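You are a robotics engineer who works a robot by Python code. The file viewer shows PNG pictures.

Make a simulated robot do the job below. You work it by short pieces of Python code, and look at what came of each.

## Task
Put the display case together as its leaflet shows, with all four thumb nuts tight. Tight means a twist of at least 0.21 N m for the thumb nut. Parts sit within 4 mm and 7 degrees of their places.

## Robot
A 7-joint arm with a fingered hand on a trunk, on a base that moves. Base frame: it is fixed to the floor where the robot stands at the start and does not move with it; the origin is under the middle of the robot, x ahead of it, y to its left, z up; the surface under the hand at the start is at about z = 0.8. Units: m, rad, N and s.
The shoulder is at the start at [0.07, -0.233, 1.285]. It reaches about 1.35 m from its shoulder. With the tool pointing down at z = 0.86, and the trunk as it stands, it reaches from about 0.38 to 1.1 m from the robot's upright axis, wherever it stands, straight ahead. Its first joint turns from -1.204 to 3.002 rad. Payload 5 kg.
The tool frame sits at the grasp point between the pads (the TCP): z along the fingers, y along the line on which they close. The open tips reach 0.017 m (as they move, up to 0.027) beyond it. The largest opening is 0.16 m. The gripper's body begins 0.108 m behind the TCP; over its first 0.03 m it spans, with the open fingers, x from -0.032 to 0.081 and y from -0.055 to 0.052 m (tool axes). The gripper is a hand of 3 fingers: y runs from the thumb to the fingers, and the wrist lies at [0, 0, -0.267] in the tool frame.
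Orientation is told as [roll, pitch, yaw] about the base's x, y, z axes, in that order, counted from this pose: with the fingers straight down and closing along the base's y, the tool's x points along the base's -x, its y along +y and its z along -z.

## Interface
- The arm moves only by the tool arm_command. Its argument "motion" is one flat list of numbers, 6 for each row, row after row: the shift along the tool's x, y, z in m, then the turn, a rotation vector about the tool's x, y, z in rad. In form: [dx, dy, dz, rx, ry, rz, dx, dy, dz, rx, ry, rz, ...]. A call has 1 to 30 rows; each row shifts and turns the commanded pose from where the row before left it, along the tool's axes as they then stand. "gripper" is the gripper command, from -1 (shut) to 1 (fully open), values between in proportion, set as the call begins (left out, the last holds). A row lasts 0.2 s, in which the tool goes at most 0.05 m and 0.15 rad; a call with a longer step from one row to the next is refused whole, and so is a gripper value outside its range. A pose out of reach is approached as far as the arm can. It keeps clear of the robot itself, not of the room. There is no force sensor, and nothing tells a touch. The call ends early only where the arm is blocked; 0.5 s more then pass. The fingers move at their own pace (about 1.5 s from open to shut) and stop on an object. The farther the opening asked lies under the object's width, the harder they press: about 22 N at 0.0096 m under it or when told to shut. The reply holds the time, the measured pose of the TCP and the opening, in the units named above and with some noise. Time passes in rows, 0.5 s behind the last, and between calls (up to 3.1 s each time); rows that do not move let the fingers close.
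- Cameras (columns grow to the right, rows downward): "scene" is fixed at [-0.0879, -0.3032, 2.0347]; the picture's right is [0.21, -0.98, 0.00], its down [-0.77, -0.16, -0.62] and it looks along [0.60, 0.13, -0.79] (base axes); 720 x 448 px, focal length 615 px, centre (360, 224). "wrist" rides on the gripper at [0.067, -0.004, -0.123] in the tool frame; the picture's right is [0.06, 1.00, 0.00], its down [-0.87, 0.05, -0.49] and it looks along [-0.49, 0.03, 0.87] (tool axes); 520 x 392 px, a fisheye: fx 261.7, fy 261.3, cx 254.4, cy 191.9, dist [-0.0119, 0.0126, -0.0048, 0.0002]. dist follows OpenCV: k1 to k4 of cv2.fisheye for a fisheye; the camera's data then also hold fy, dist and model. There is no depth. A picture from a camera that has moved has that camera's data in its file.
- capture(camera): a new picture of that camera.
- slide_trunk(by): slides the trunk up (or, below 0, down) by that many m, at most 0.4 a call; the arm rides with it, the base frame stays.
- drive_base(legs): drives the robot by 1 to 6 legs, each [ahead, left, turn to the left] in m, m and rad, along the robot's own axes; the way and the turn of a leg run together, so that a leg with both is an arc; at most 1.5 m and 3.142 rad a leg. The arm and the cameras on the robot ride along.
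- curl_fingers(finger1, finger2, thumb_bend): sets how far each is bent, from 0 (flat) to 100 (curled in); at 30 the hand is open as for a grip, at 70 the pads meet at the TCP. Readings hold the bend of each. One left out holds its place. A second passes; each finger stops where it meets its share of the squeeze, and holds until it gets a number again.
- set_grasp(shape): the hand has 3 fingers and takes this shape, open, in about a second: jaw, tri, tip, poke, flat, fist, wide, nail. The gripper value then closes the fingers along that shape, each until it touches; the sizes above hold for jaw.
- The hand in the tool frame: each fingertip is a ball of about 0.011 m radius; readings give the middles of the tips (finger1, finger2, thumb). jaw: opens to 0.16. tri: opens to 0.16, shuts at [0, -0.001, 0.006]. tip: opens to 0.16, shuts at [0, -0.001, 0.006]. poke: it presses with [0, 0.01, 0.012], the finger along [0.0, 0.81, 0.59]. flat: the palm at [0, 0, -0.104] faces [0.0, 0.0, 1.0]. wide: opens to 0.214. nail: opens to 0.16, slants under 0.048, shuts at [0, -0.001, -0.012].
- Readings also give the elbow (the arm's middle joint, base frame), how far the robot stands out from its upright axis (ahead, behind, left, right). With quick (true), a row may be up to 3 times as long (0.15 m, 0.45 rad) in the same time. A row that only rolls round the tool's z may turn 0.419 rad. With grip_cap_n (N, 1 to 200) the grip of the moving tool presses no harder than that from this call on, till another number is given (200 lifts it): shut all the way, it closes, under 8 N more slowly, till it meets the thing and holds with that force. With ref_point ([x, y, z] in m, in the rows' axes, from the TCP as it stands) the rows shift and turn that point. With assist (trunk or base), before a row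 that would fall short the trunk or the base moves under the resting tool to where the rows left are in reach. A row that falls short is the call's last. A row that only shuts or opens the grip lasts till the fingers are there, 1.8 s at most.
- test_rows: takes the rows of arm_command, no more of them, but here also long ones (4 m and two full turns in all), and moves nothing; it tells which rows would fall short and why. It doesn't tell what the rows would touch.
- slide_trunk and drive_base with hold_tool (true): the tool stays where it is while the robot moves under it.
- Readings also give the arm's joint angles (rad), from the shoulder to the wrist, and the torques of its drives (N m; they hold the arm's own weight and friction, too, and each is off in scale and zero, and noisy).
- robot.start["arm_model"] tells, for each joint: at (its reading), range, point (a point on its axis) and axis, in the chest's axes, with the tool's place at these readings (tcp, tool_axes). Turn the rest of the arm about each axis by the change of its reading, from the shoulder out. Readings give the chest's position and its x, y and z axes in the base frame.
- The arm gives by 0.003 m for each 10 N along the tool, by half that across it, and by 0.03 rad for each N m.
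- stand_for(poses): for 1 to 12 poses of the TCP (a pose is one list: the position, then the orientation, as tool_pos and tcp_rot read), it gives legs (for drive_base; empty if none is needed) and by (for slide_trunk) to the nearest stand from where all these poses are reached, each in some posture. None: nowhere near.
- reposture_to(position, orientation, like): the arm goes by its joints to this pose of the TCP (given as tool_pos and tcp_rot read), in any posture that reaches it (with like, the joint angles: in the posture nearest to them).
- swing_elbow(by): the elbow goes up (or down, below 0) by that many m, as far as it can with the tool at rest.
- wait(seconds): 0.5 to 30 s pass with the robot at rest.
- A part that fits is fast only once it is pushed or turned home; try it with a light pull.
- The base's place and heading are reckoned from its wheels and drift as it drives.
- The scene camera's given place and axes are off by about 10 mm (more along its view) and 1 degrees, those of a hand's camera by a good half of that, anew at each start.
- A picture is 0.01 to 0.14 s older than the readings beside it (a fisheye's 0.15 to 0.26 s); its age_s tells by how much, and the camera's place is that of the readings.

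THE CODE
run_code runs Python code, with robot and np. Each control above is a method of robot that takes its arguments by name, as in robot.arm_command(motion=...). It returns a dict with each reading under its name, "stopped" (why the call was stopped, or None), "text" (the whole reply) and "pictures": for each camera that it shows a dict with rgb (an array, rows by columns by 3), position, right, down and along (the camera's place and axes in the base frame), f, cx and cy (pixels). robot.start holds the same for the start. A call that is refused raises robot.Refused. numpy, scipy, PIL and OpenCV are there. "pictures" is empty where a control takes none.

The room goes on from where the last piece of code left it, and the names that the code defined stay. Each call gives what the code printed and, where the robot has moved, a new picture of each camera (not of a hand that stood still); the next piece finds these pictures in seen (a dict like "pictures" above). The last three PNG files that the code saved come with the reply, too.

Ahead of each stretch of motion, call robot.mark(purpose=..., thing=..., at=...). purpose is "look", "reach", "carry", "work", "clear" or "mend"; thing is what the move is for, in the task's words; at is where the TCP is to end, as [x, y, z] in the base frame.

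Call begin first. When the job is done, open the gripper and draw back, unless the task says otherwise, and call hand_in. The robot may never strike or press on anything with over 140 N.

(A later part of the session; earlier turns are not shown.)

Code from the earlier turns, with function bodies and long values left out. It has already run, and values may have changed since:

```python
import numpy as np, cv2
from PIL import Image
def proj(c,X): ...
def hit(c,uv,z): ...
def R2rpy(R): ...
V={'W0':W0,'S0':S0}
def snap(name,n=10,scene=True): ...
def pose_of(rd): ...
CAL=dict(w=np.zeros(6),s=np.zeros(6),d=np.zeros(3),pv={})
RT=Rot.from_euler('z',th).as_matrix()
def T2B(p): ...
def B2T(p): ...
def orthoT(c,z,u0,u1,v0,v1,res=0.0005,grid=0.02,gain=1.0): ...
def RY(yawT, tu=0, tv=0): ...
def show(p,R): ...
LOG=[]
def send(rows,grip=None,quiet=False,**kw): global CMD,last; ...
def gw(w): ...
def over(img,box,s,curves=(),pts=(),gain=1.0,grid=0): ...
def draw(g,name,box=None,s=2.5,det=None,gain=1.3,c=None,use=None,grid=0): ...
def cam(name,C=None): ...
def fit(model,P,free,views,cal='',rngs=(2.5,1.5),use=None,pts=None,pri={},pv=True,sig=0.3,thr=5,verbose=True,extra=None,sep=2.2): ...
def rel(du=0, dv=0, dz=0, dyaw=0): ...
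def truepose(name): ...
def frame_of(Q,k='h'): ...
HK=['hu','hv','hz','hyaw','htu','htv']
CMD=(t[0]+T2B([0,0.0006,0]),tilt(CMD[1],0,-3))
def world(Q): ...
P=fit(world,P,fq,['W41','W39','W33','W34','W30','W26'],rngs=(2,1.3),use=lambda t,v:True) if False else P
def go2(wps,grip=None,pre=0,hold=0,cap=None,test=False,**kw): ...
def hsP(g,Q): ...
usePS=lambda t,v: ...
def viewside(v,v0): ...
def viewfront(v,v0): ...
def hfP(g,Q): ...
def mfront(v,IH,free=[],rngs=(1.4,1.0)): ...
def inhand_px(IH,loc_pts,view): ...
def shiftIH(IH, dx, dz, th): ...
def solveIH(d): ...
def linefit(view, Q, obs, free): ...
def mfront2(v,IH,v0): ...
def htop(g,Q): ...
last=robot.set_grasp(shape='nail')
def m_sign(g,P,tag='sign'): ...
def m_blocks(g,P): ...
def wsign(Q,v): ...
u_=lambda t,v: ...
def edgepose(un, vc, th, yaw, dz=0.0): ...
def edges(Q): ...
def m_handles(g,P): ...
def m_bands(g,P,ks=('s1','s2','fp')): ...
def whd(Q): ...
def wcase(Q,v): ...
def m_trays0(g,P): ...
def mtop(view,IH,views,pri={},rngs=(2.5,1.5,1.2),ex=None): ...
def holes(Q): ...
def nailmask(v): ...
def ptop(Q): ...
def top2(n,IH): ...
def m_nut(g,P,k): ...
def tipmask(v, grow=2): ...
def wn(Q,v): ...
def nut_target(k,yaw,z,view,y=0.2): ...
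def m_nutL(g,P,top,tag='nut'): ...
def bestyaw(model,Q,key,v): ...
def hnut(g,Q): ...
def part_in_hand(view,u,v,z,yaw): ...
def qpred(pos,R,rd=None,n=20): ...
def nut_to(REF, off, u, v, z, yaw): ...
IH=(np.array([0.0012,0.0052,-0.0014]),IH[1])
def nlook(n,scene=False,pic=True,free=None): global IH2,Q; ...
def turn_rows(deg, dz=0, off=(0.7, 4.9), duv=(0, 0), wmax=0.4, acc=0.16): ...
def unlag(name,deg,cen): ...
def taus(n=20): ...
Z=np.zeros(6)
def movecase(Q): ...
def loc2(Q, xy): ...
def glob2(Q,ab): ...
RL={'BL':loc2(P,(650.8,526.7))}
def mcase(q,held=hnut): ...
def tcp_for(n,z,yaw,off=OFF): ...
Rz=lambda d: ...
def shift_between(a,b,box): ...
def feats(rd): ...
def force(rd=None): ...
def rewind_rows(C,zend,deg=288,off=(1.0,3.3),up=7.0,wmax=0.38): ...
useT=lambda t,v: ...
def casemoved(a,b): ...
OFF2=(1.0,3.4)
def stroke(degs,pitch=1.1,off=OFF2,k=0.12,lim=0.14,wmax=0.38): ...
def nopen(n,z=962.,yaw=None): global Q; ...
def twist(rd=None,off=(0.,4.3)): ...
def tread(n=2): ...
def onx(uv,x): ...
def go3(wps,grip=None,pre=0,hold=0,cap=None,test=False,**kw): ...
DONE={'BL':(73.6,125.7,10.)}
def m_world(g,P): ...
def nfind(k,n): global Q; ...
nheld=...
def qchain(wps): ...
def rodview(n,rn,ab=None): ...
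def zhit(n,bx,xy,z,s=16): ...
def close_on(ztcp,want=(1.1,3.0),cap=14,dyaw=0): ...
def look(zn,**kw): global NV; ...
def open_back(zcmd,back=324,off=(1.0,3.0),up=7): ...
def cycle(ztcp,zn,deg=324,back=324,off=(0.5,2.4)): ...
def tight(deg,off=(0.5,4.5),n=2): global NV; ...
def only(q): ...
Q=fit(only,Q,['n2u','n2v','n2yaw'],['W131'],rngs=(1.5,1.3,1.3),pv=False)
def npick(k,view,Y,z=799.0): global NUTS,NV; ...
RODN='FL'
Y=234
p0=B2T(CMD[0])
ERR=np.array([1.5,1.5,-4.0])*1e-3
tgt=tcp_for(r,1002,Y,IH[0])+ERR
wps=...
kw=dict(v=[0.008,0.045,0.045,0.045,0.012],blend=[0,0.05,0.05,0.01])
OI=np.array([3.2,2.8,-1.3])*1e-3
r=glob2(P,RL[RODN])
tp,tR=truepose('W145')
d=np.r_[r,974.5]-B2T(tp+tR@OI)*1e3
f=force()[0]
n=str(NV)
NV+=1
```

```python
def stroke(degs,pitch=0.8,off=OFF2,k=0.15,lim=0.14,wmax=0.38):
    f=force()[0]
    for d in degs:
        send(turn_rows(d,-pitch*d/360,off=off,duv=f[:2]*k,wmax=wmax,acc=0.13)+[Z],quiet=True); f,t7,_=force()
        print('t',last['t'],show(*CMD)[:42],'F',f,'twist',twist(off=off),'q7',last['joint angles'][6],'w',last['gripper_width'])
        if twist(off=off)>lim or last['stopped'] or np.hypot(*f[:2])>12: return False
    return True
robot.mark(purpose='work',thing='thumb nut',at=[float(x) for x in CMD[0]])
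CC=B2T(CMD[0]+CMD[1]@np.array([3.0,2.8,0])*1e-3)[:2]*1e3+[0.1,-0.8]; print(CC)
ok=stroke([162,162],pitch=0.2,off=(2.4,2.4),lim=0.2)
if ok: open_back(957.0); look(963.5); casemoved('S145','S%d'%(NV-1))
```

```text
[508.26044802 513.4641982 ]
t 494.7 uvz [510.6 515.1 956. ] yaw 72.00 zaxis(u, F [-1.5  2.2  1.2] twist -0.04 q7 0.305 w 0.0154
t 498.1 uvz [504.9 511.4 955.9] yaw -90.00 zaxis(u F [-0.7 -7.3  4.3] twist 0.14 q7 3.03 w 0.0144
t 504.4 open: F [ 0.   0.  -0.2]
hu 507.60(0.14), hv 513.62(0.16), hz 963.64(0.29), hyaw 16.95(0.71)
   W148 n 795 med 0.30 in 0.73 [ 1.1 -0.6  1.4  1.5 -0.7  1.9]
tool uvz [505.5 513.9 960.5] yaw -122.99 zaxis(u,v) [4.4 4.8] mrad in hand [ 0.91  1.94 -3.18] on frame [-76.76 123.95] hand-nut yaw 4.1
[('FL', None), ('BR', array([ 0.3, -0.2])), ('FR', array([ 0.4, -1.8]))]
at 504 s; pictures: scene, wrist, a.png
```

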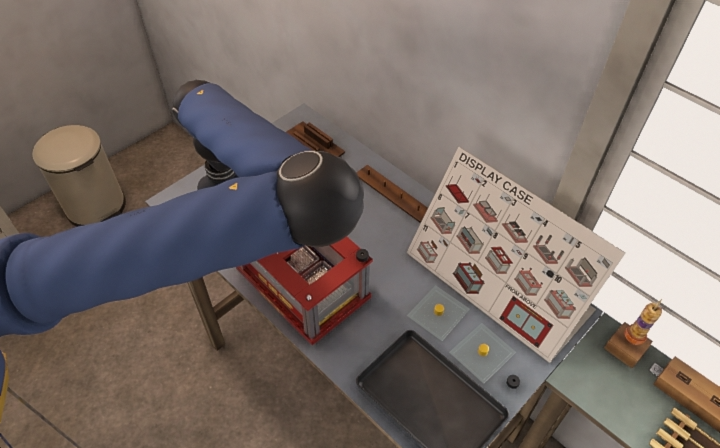

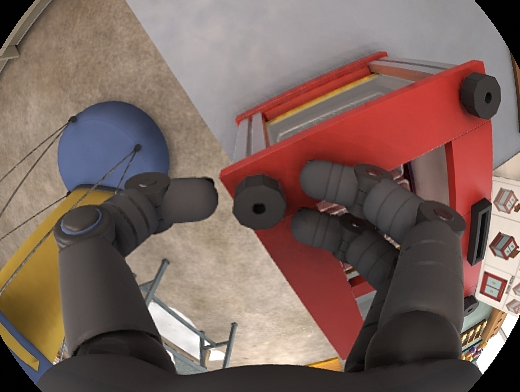

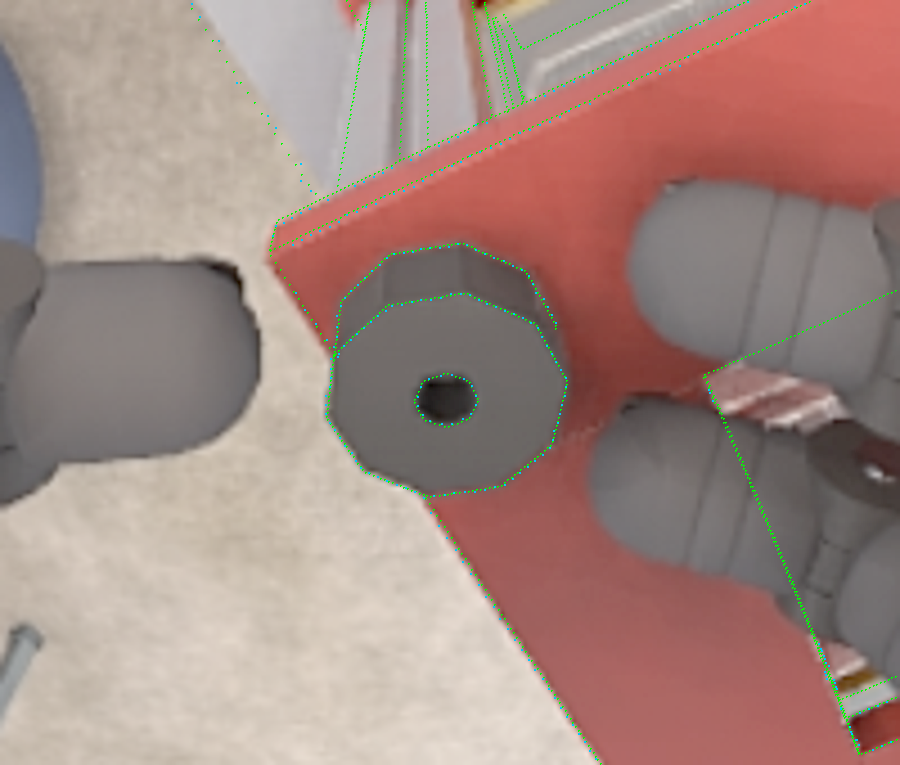

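```python
print(last['text']); print(show(*CMD),'|',show(*pose_of(last)))
for L in LOG[-4:]: print(L['rd']['t'],L['rd']['stopped'],show(*L['cmd']),'|',show(*pose_of(L['rd'])),L['rd']['joint angles'])
def casefit(views,use=None):
    Q=dict(P); Q.update(cu=0.,cv=0.,cyaw=0.)
    Q=fit(lambda q:world(movecase(q)),Q,['cu','cv','cyaw'],views,rngs=(3,2,1.3),use=use or useT); Qm=movecase(Q)
    for k in list(P.keys()): P[k]=Qm[k]
casefit(['W148']); nopen('148',z=963.5)
```

```text
t: 504.4
tool_pos: [0.7062, 0.15, 0.9621]
tcp_rot: [0.003, 0.002, -2.726]
gripper_width: 0.0402
shape: nail
bend: [64.0, 64.0, 50.0]
fingertips: [[0.0149, 0.0312, -0.0119], [-0.0153, 0.0305, -0.0111], [0.0004, -0.0314, -0.0133]]
joint angles: [0.323, 1.915, -0.508, 2.29, -1.234, 0.129, -2.604]
joint torques: [9.8, 57.51, 15.74, -3.31, 0.0, -0.06, 0.08]
elbow: [0.4105, -0.1313, 1.4615]
joints allow a turn about the tool's z of: [5.585, -0.349]
trunk travel left (down, up): [-0.675, 0.265]
robot x, y, heading: [0.1048, 0.5768, 0.352]
stands out: [0.508, 0.28, 0.28, 0.873]
chest position: [0.1083, 0.5686, 1.2867]
chest axes: [[0.9392, 0.3434, -0.0016], [-0.3433, 0.9392, 0.0061], [0.0036, -0.0051, 1.0]]
uvz [505.2 514.4 957.4] yaw -126.00 zaxis(u,v) [0.1 1. ] mrad | uvz [506.1 514.9 962.1] yaw -122.69 zaxis(u,v) [3.7 1.1] mrad
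492.3 None uvz [504.1 513.5 956.1] yaw -126.00 zaxis(u,v) [0.1 1. ] mrad | uvz [504.9 513.8 961.4] yaw -126.13 zaxis(u,v) [4.5 0.3] mrad [-0.037, 2.248, -0.492, 2.302, -0.754, 0.192, -2.494]
494.7 None uvz [510.6 515.1 956. ] yaw 72.00 zaxis(u,v) [0.1 1. ] mrad | uvz [510.7 515.5 962.6] yaw 71.89 zaxis(u,v) [ 2.7 -2.9] mrad [0.073, 2.112, -0.457, 2.285, -0.955, 0.176, 0.305]
498.1 None uvz [504.9 511.4 955.9] yaw -90.00 zaxis(u,v) [0.1 1. ] mrad | uvz [505.6 510.2 960.9] yaw -86.88 zaxis(u,v) [-0.7  2.9] mrad [0.693, 1.782, -0.724, 2.281, -1.449, 0.103, 3.03]
504.4 None uvz [505.2 514.4 957.4] yaw -126.00 zaxis(u,v) [0.1 1. ] mrad | uvz [506.1 514.9 962.1] yaw -122.69 zaxis(u,v) [3.7 1.1] mrad [0.323, 1.915, -0.508, 2.29, -1.234, 0.129, -2.604]
cu -1.52(0.38), cv 0.85(0.71), cyaw 0.45(0.09)
   W148 n 701 med 0.19 in 0.80 [-0.8 -0.3  1.5  0.6 -1.7 -1.3]
hu 505.67(0.14), hv 514.28(0.16), hz 963.83(0.28), hyaw 17.17(0.71)
   W148 n 818 med 0.17 in 0.84 [-0.8 -0.2  1.5  0.7 -1.6 -1.3]
tool uvz [503.5 514.6 960.6] yaw -122.85 zaxis(u,v) [2.  5.1] mrad in hand [ 0.94  1.97 -3.19] on frame [-76.17 124.33] hand-nut yaw 4.0
at 504 s; pictures: a.png
```

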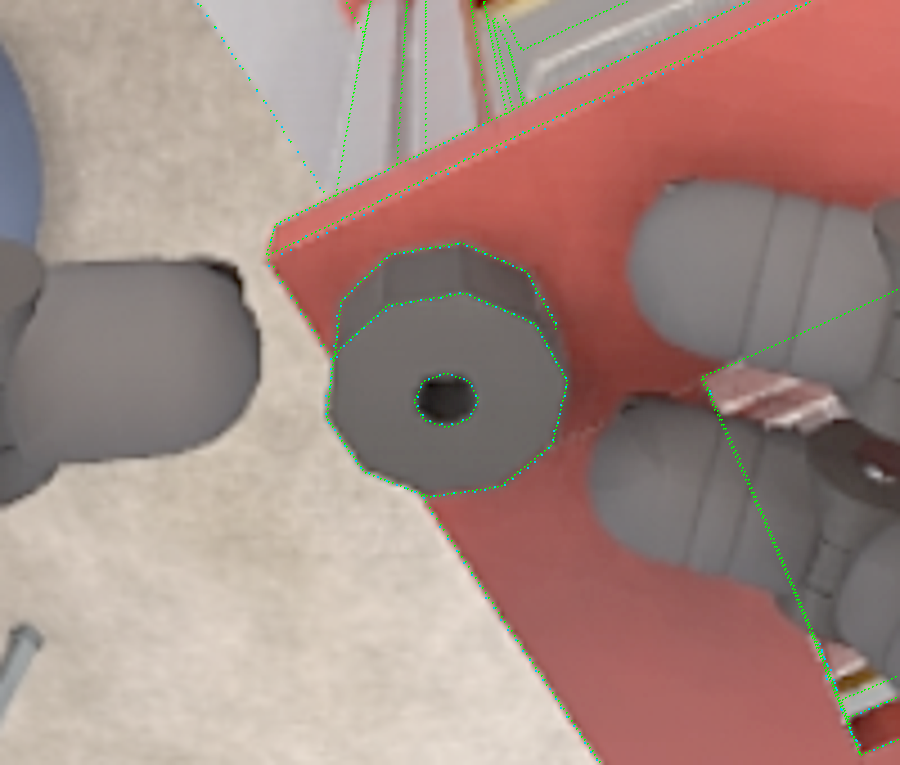

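```python
CMD=(CMD[0],Rz(3.2)@CMD[1]); nopen.v='W148'
def cycle(ztcp,zn,deg=324,back=324,off=(0.5,2.4)):
    global CC
    if not close_on(ztcp): return False
    zc=B2T(CMD[0])[2]*1e3; CC=B2T(CMD[0]+CMD[1]@np.array([1.0,3.0,0])*1e-3)[:2]*1e3
    if not stroke([deg],off=off,lim=0.16): return False
    print(last['joint angles'])
    ok=open_back(zc-0.2,back); look(zn); return ok
ok=cycle(962.3,963.0,deg=300,back=304,off=(0.8,2.7)); print(last['joint angles'])
casemoved('S148','S%d'%(NV-1))
```

```text
t 505.6 closed: w 0.0189 F [ 0.8 -0.2  1.2] dz -1.7
t 509.7 uvz [505.3 512.  958.4] yaw -62.80 zaxis(u F [-0.7 -2.6 -4.8] twist 0.05 q7 2.623 w 0.0164
[0.408, 1.881, -0.536, 2.292, -1.302, 0.133, 2.623]
t 515.5 open: F [-0.  -0.3  0. ]
hu 505.85(0.13), hv 511.20(0.17), hz 963.55(0.30), hyaw 5.28(0.75)
   W149 n 712 med 0.17 in 0.81 [-0.6  0.3  1.2 -0.7 -0.9  0.1]
tool uvz [502.4 512.6 963.2] yaw -118.65 zaxis(u,v) [2.6 5.4] mrad in hand [ 0.43  3.7  -0.39] on frame [-75.91 121.27] hand-nut yaw -15.9
[0.141, 2.066, -0.469, 2.3, -1.021, 0.162, -2.655]
[('FL', array([24.4, -2.6])), ('BR', array([-0., -0.])), ('FR', array([-0. ,  0.1]))]
at 515 s; pictures: scene, wrist, a.png
```

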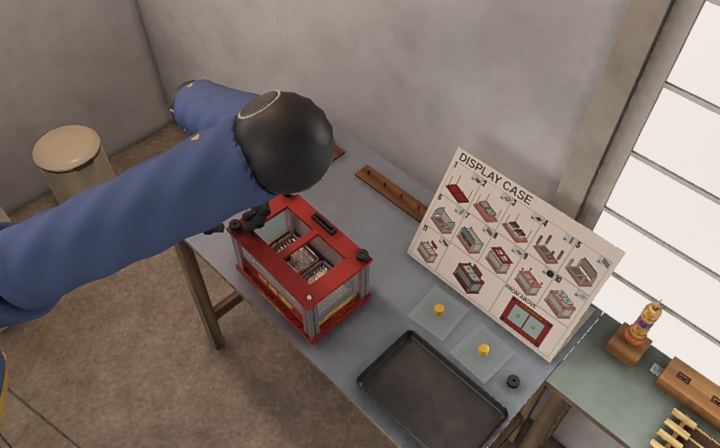

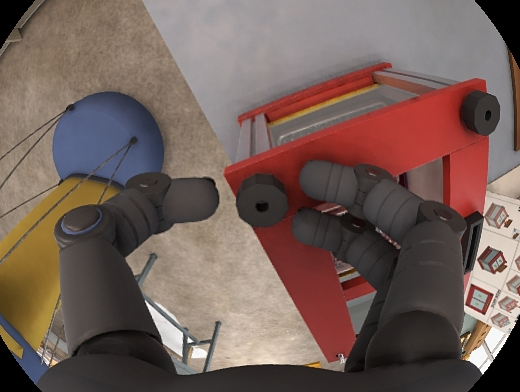

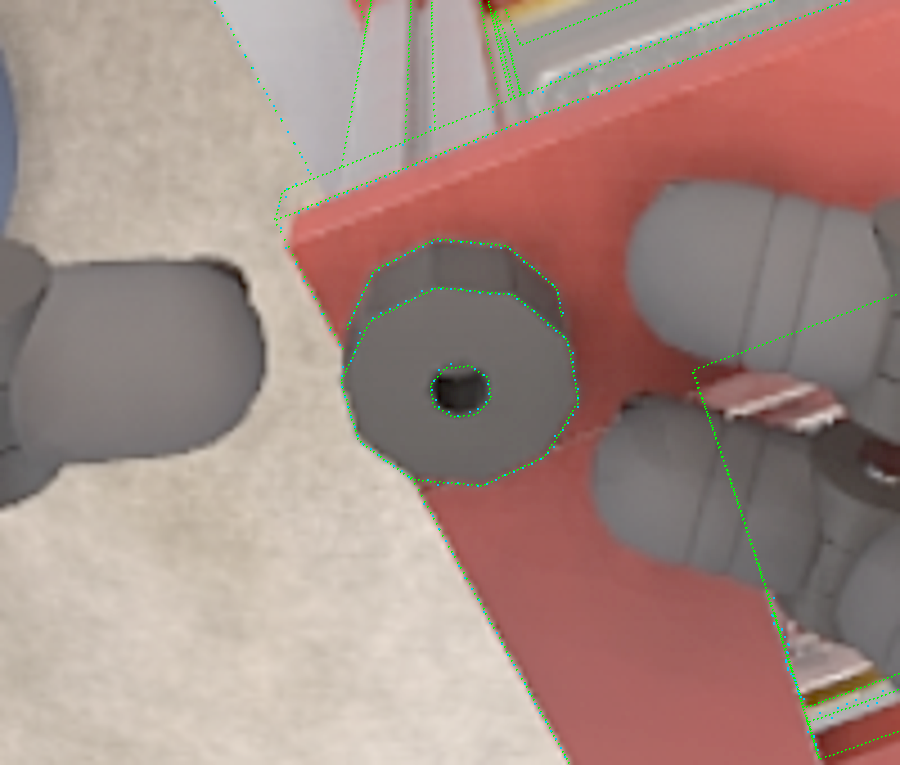

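```python
useT=lambda t,v:t.startswith(('top','win','ohn','table','rack','onut','sign','base','odn'))
def nopen(n,z=962.,yaw=None,init=None):
    global Q
    v='W'+n; Q=dict(P); r=glob2(P,RL[RODN]); Q.update(zip(HK,(r[0],r[1],z,0,0,0)))
    # first bring the camera so that the nut's hole falls on its rod, then fit to the case
    CAL['pv'][v]=np.zeros(6); Q1=fit(mcase,Q,['hu','hv'],[v],rngs=(6,4,2),use=lambda t,v:t.startswith('ohn'),pv=False,verbose=False)
    d=RT@np.array([r[0]-Q1['hu'],r[1]-Q1['hv'],0])*1e-3; c=V[v]
    if np.linalg.norm(d)<0.006: c['position']=np.array(c['position'])+d
    Q=fit(mcase,Q,['hu','hv'],[v],rngs=(2.5,1.5),use=useT,verbose=False)
    Q['hyaw']=bestyaw(mcase,Q,'hyaw',v) if yaw is None else yaw
    Q=fit(mcase,Q,['hu','hv','hz','hyaw'],[v],rngs=(2,1.3,1.3,1.3),use=useT,pri=dict(hz=(z,1.0)))
    p,R=frame_of(Q); tp,tR=truepose(v); nopen.ih=tR.T@(p-tp)*1e3; nopen.mis=(np.degrees(R2rpy(RT.T@tR)[2])-Q['hyaw']+18)%36-18; nopen.v=v
    print('tool',show(tp,tR),'in hand',nopen.ih.round(2),'on frame',loc2(P,(Q['hu'],Q['hv'])).round(2),'hand-nut yaw %.1f'%nopen.mis,'pre',(d*1e3).round(1))
    Image.fromarray(draw(mcase(Q),v,(160,120,360,290),4.5,det=fit.D[v],gain=1.8)).save('/tmp/a.png')
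nopen('149',z=963.)
```

```text
hu 505.75(0.13), hv 514.46(0.16), hz 963.37(0.28), hyaw 5.30(0.75)
   W149 n 889 med 0.21 in 0.84 [-0.  -0.4  1.1 -0.5 -0.2 -0.5]
tool uvz [502.3 515.8 963. ] yaw -118.61 zaxis(u,v) [3.  5.5] mrad in hand [ 0.44  3.7  -0.41] on frame [-76.1  124.52] hand-nut yaw -15.9 pre [0.7 3.  0. ]
at 515 s; pictures: a.png
```

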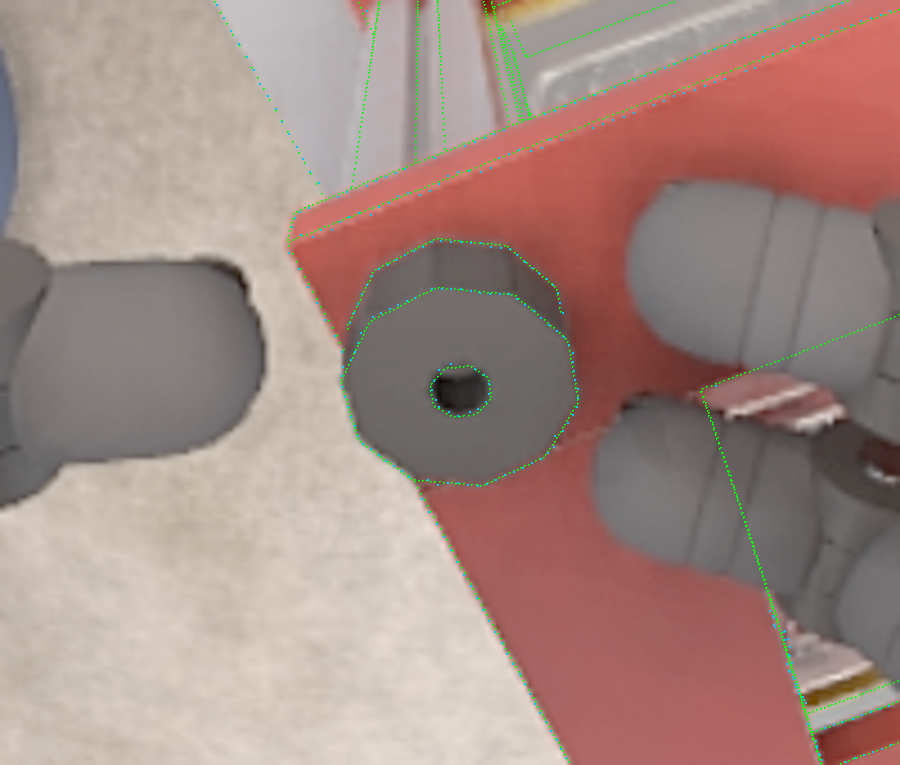

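```python
RL['FL']=np.array([-76.15,124.35])
ok=cycle(962.2,962.4,deg=306,back=306,off=(0.8,2.7))
if ok: ok=cycle(962.0,961.7,deg=306,back=306,off=(0.8,2.7))
print(last['joint angles']); casemoved('S149','S%d'%(NV-1))
```

```text
t 518.0 closed: w 0.0156 F [ 2.7 -3.6  1.8] dz 0.8
t 521.8 uvz [505.7 510.8 957.8] yaw -64.80 zaxis(u F [-2.6  5.3 -2.7] twist -0.14 q7 2.662 w 0.0144
[0.344, 1.913, -0.515, 2.29, -1.25, 0.134, 2.662]
t 527.4 open: F [-0.2  0.2  0.1]
hu 505.96(0.13), hv 514.45(0.17), hz 962.38(0.28), hyaw 24.69(0.75)
   W150 n 878 med 0.19 in 0.84 [ 0.3 -0.3  2.7 -0.1 -0.  -2.7]
tool uvz [502.4 515.8 963.7] yaw -118.63 zaxis(u,v) [-1.5  0.8] mrad in hand [0.55 3.76 1.31] on frame [-75.89 124.51] hand-nut yaw 0.7 pre [1.7 1.3 0. ]
t 529.5 closed: w 0.0166 F [ 0.7 -0.8 -0. ] dz 1.7
t 533.3 uvz [505.8 510.5 956.3] yaw -64.80 zaxis(u F [-2.9  5.  -0.1] twist 0.09 q7 2.656 w 0.0167
[0.347, 1.915, -0.525, 2.288, -1.241, 0.136, 2.656]
t 538.8 open: F [-0.2 -0.3  0.1]
hu 505.93(0.12), hv 514.50(0.16), hz 961.69(0.29), hyaw 6.75(0.75)
   W151 n 888 med 0.19 in 0.86 [ 0.1 -0.3  0.5 -0.1 -0.3 -1.6]
tool uvz [502.3 514.6 962.7] yaw -118.49 zaxis(u,v) [-2.2  0.2] mrad in hand [1.67 3.22 0.96] on frame [-75.92 124.57] hand-nut yaw -17.2 pre [0.5 3.2 0. ]
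[0.133, 2.07, -0.468, 2.297, -1.019, 0.169, -2.66]
[('FL', array([-0.4, -0.4])), ('BR', array([0. , 0.1])), ('FR', array([-0.1, -0. ]))]
at 539 s; pictures: scene, wrist, a.png
```

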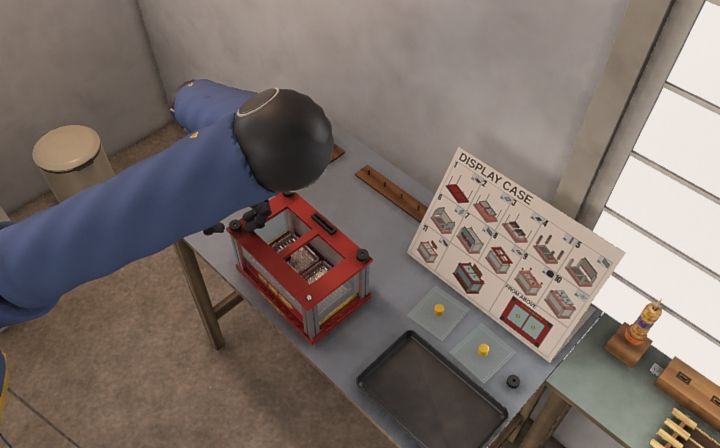

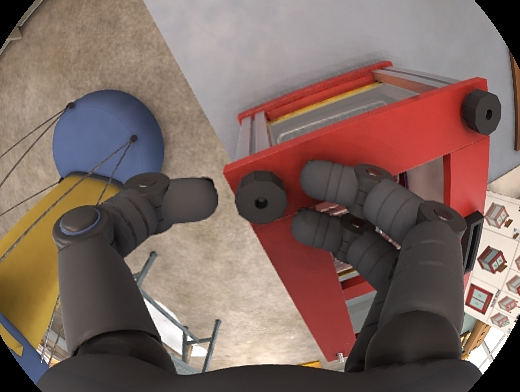

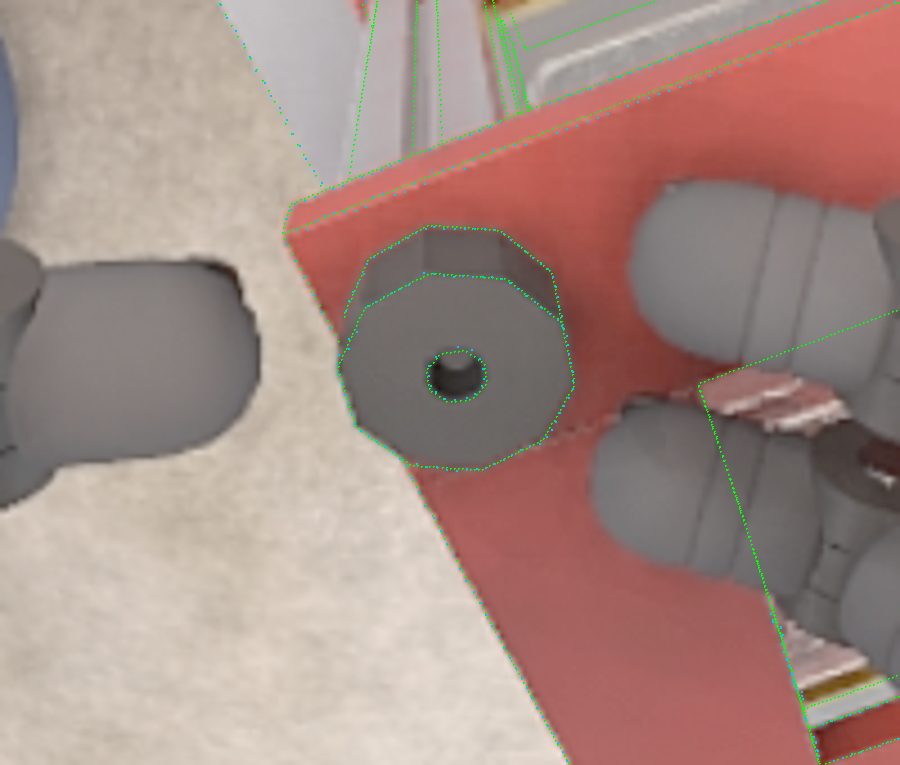

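```python
if close_on(961.8):
    zc=B2T(CMD[0])[2]*1e3; CC=B2T(CMD[0]+CMD[1]@np.array([1.0,3.0,0])*1e-3)[:2]*1e3
    ok=stroke([306],off=(0.8,2.7),lim=0.16); print(ok)
```

```text
t 541.1 closed: w 0.0158 F [ 0.7 -1.6  1.1] dz 0.9
t 545.0 uvz [506.1 510.7 955.7] yaw -64.80 zaxis(u F [-0.3  1.8 -2.6] twist 0.05 q7 2.656 w 0.0149
True
at 545 s; pictures: scene, wrist
```

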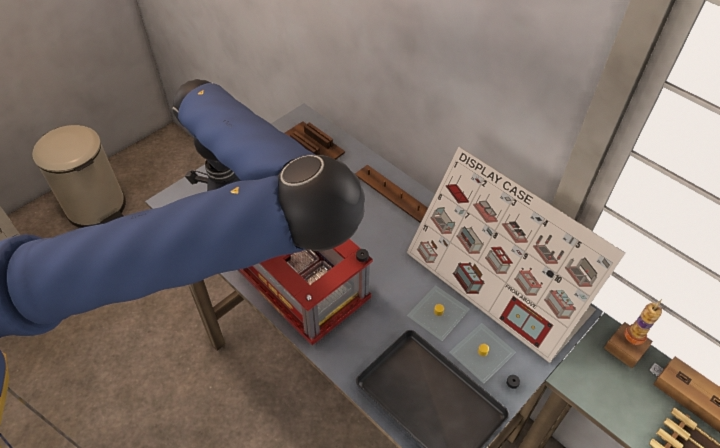

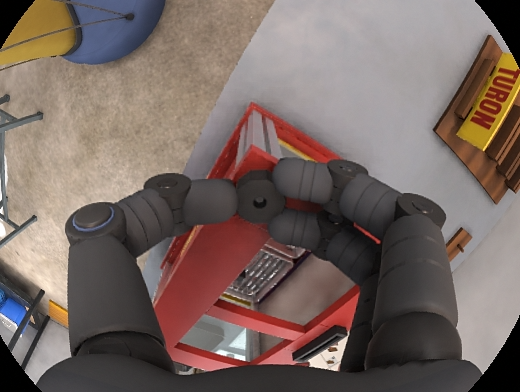

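```python
open_back(zc-1.5,back=270,off=(1.3,4.2)); look(960.8)
```

```text
t 550.2 open: F [ 0.3  0.  -0.5]
hu 505.67(0.18), hv 514.14(0.13), hz 960.12(0.31), hyaw 32.56(0.80)
   W152 n 869 med 0.20 in 0.79 [ 0.1 -0.3  0.   0.  -0.3 -1.1]
tool uvz [503.  518.5 961.8] yaw -154.86 zaxis(u,v) [-2.4  1.7] mrad in hand [0.54 5.12 1.66] on frame [-76.17 124.2 ] hand-nut yaw -7.4 pre [1.3 3.1 0. ]
at 550 s; pictures: scene, wrist, a.png
```

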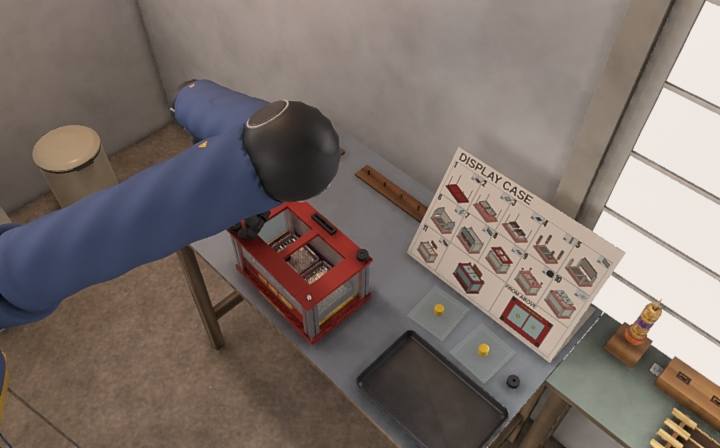

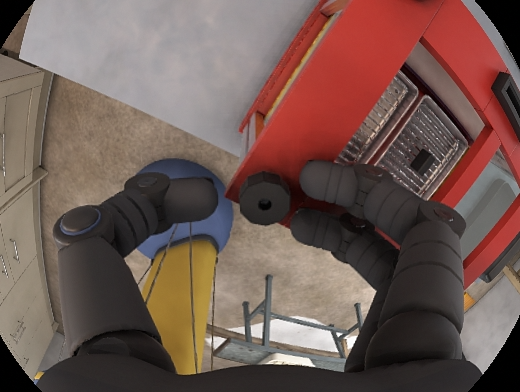

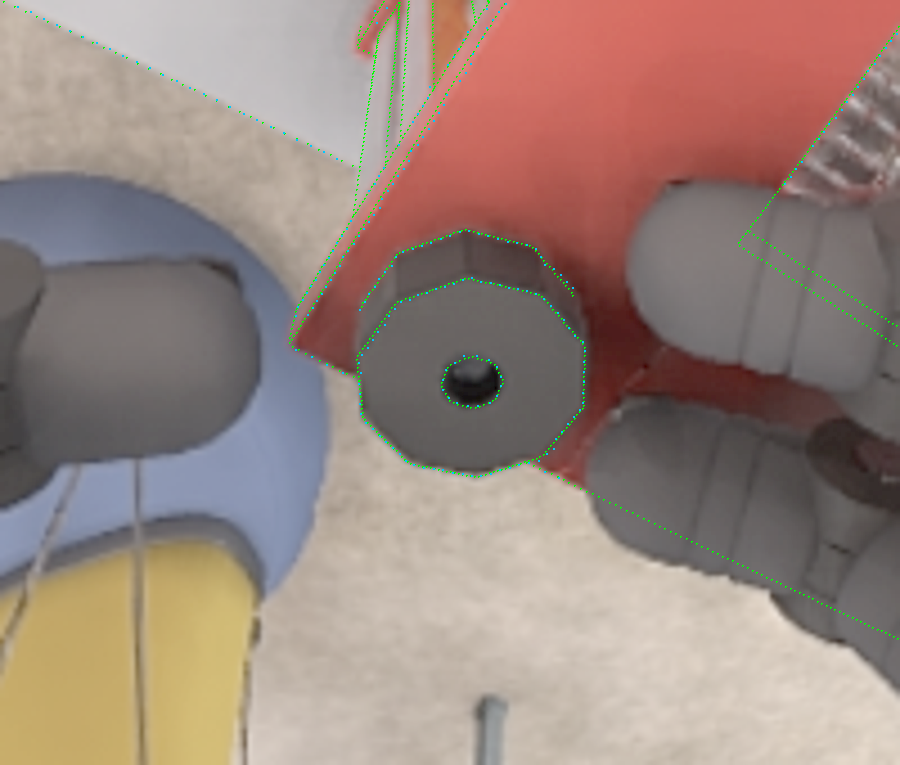

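```python
def finish(degs,off=(0.8,4.2),lim=0.27):
    global NV
    for d in degs:
        f=force()[0]; send(turn_rows(d,-0.6*d/360,off=off,duv=f[:2]*0.15,acc=0.11,wmax=0.3),quiet=True); T=twist(); print(show(*CMD)[:42],force()[0],T)
        if T>0.14:
            T=tread(2)
            if T>lim: break
    k=str(NV); NV+=1; snap(k); tipmask('W'+k); nopen(k,z=960.1); return T
if close_on(959.6,want=(1.2,4.4),cap=200,dyaw=-5): finish([90,40,40,40])
```

```text
t 551.5 closed: w 0.0206 F [-0.5  0.   2.9] dz 2.2
uvz [511.3 515.  952.9] yaw 120.20 zaxis(u [  0.1 -12.2   3.4] 0.43
t 554.2 twist [np.float64(0.43), np.float64(0.37), np.float64(0.46)] F [  0.6 -13.2   3.2] [[0.0148, 0.0172, -0.0127], [-0.0149, 0.0205, -0.0119], [0.0, -0.0185, -0.0148]] 0.0172
hu 506.21(0.17), hv 513.75(0.26), hz 961.20(0.45), hyaw 4.79(1.28)
   W153 n 880 med 0.22 in 0.77 [-0.3  0.2  0.3  1.4  1.2  1.5]
tool uvz [510.2 517.1 959. ] yaw 120.89 zaxis(u,v) [-1.6  0.6] mrad in hand [ 0.81  5.18 -2.16] on frame [-75.63 123.82] hand-nut yaw 8.1 pre [2.7 1.9 0. ]
at 554 s; pictures: scene, wrist, a.png
```

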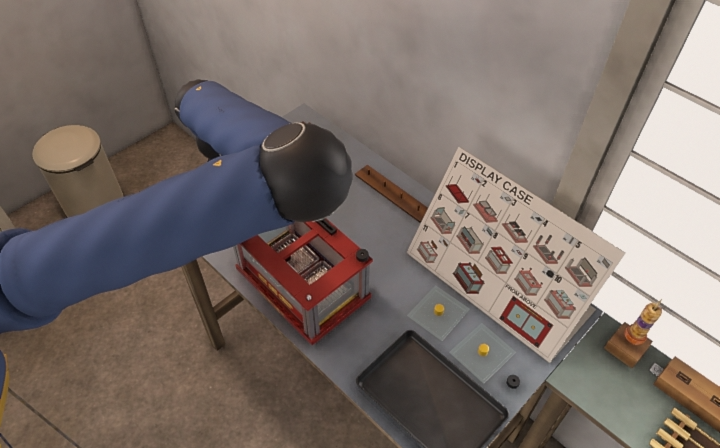

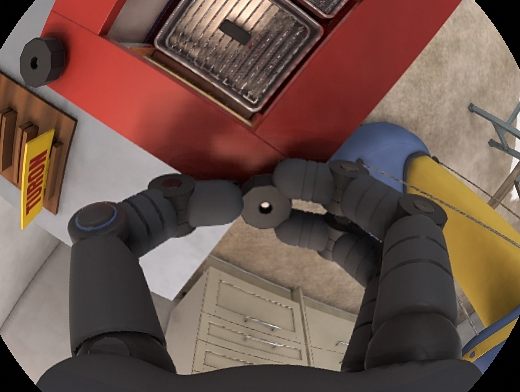

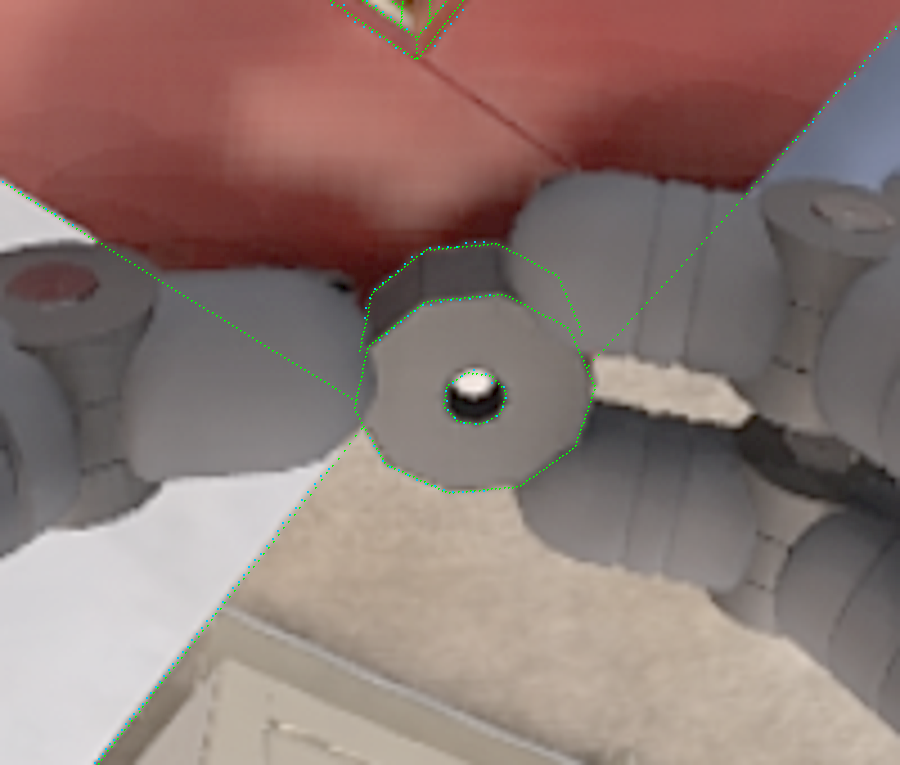

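```python
DONE['FL']=(-76.1,124.3,4.8)
a=orthoT(cam('S153'),0.803,0.55,0.90,-0.25,0.20,res=0.0005); Image.fromarray(np.array(a)).save('/tmp/a.png')
a=orthoT(cam('W140'),0.803,0.55,0.90,-0.25,0.20,res=0.0005); Image.fromarray(np.array(a)).save('/tmp/b.png')
```

```text
at 554 s; pictures: a.png, b.png
```

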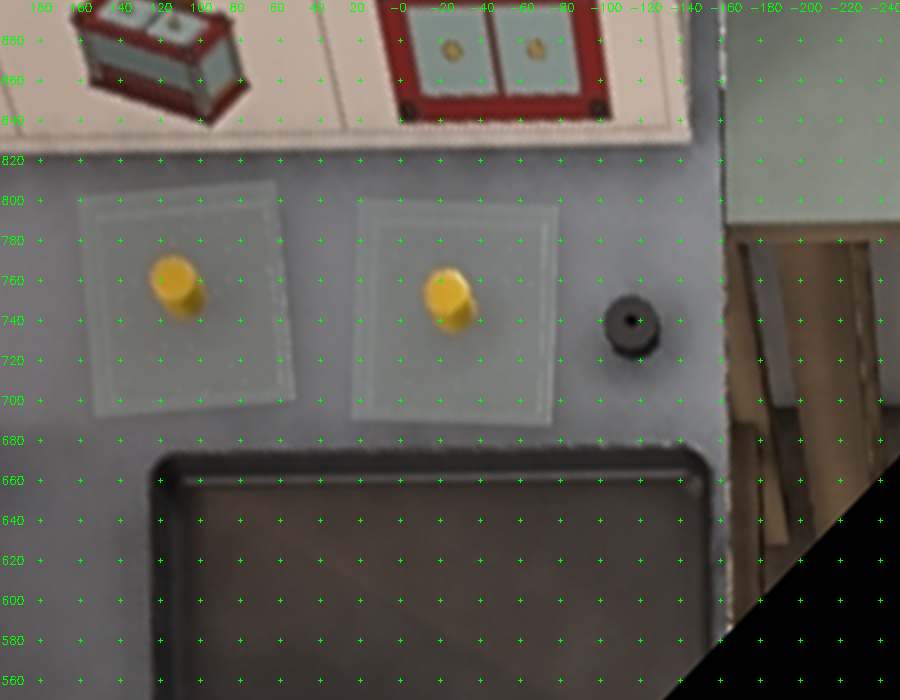

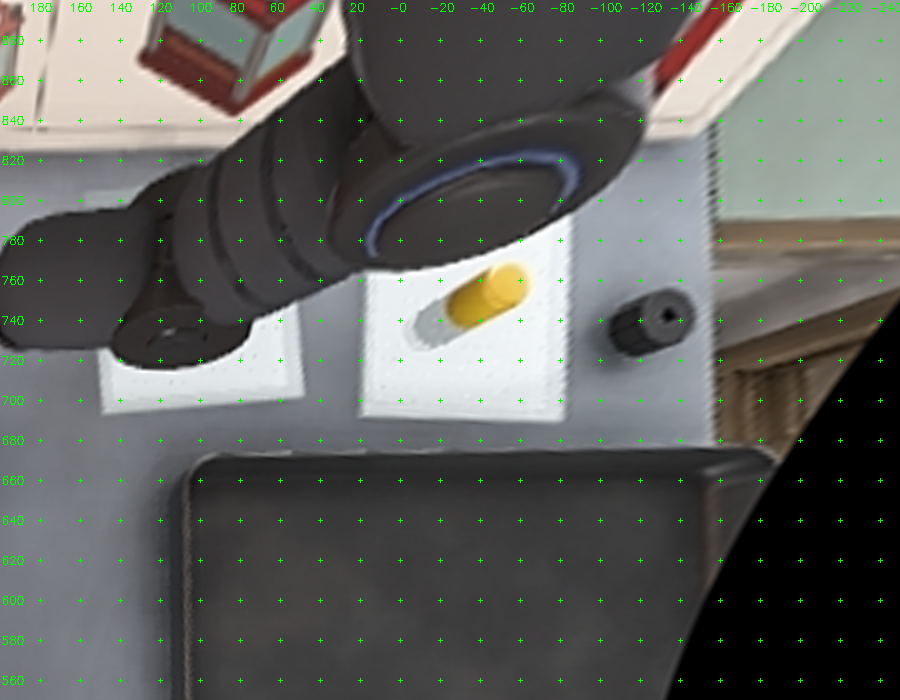

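```python
Image.fromarray(np.vstack([over(V['W141']['rgb'],(30,120,300,320),3.4,gain=0.8,grid=20)])).save('/tmp/a.png')
Image.fromarray(over(V['W140']['rgb'],(0,100,200,240),4.6,gain=0.8,grid=20)).save('/tmp/b.png')
Image.fromarray(over(V['W132']['rgb'],(320,70,470,220),5.5,gain=0.8,grid=20)).save('/tmp/c.png')
```

```text
at 554 s; pictures: a.png, b.png, c.png
```

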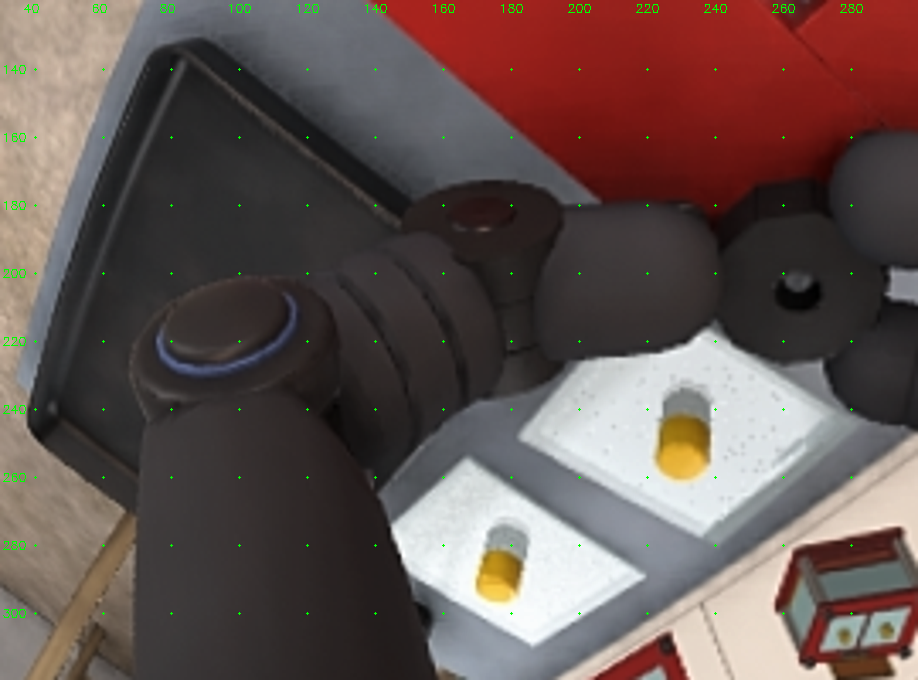

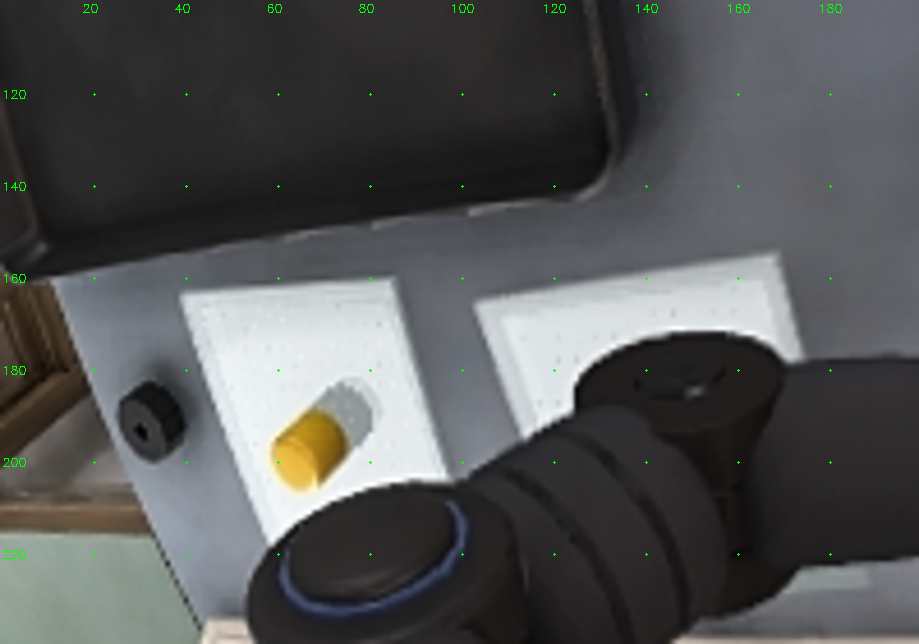

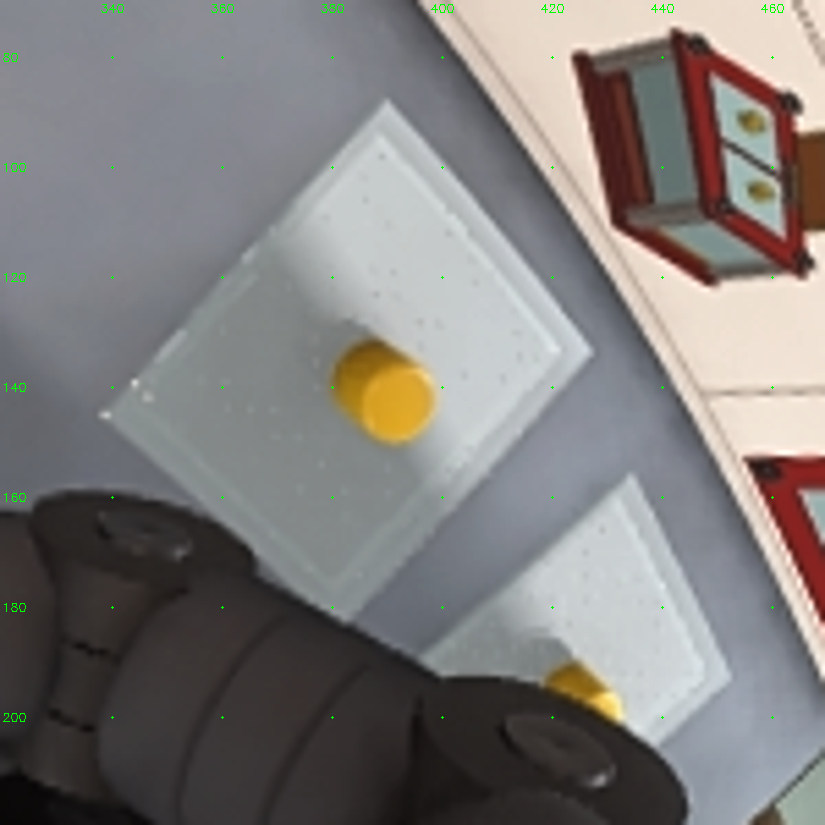

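```python
Y=90; p0=B2T(CMD[0]); tgt=tcp_for((P['n4u'],P['n4v']),840,Y,np.array([0.6,7.0,0])*1e-3)+np.array([2.0,0.0,-5.0])*1e-3
wps=[(p0+[0,0,0.045],CMD[1]),(np.array([0.64,0.16,1.01]),RY(103)),(tgt+[0,0,0.06],RY(Y)),(tgt,RY(Y))]
kw=dict(v=[0.015,0.045,0.045,0.025],blend=[0.015,0.08,0.03])
go3(wps,test=True,**kw); print(qchain(wps))
robot.mark(purpose='clear',thing='thumb nut',at=[float(x) for x in T2B(p0+[0,0,0.045])])
e=np.array([0,0,-0.0002,0,0,0]); send([e,e],gw(0.036),quiet=True); print(last['t'],last['gripper_width'],force())
robot.mark(purpose='reach',thing='thumb nut',at=[float(x) for x in T2B(tgt)])
go3(wps,hold=2,**kw)
n=str(NV); NV+=1; snap(n); tipmask('W'+n); nfind('n4',n); casemoved('S152','S'+n); print(n)
```

```text
22 {} every row is in reach
fingertips at the last pose, as now bent (base frame): [[0.535, -0.51, 0.856], [0.548, -0.482, 0.855], [0.573, -0.517, 0.858]]
[ 0.63  1.91 -1.71  1.06 -0.68  0.69 -1.16]
555.8 0.0368 (array([-0.1,  0.2,  0.8]), -0.03, array([ 0.5,  0.3,  0. ,  1.8, -0. , -0.6,  0.2]))
t 561.2 cmd  uvz [ 742.7 -117.   835. ] yaw 90.00 zaxis(u,v) [ 0.5 -0.9] mrad
   meas uvz [ 745.  -116.8  843.4] yaw 90.28 zaxis(u,v) [4.5 0.1] mrad w 0.0364 bend [66.0, 66.0, 52.0]
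   q [0.625, 1.941, -1.682, 1.093, -0.691, 0.681, -1.173] tau [-6.37, 75.39, 7.62, -12.89, -0.14, -0.05, 0.09]
n4u 734.65(0.75), n4v -118.20(0.77), n4yaw 30.17(1.10)
   W154 n 90 med 0.23 in 0.88 [ 0.  -0.6  1.1  0.4 -0.1 -0.1]
uvz [ 744.6 -116.4  841.8] yaw 90.07 zaxis(u,v) [ 5.2 -0.8] mrad
[('FL', array([-1.2,  2.7])), ('BR', None), ('FR', None)]
154
at 561 s; pictures: scene, wrist, a.png
```

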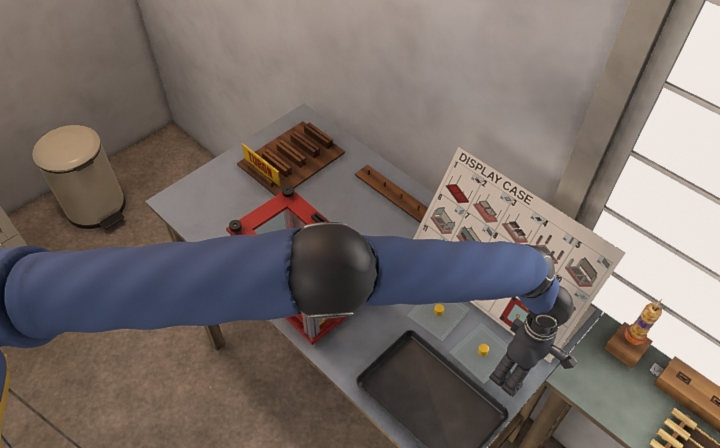

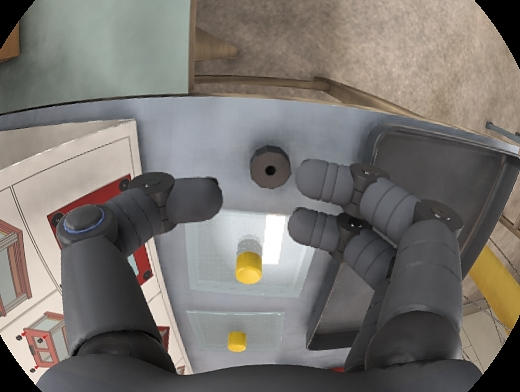

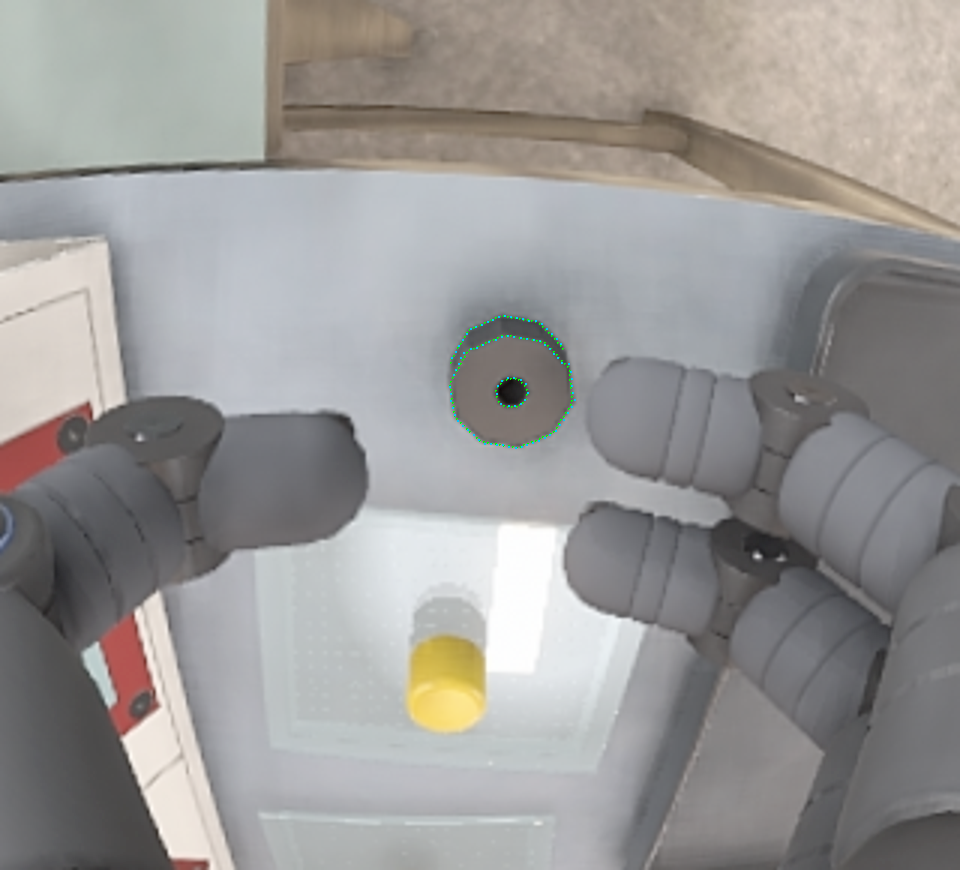

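```python
c=cam('W154')
for z in(0.815,0.824): print(z,[(B2T(hit(c,np.array(uv,float),z))*1e3).round(1) for uv in((372.8,153),(340.2,264.5))])
print('foot',(B2T(hit(c,np.array((360.,153)),0.7997))*1e3).round(1))
cs=cam('S153')
for z in(0.815,0.824):
    p=[hit(c,np.array(uv,float),z) for uv in((372.8,153),(340.2,264.5))]; print(z,[proj(cs,x).round(1) for x in p])
cv_=[(proj(cs,np.array([hit(c,np.array(uv,float),z) for uv in((372.8,153),(340.2,264.5))])),k) for k,z in enumerate((0.812,0.824))]
Image.fromarray(over(V['S153']['rgb'],(440,340,540,430),9,curves=cv_,gain=1.6)).save('/tmp/a.png')
```

```text
0.815 [array([ 665.2, -137. ,  815. ]), array([663.1, -33. , 815. ])]
0.824 [array([ 670., -140.,  824.]), array([668.1, -41.9, 824. ])]
foot [ 667.6 -130.7  799.7]
0.815 [array([501.3, 408.2]), array([461.4, 374.9])]
0.824 [array([504.7, 405.8]), array([466.8, 374.3])]
at 561 s; pictures: a.png
```

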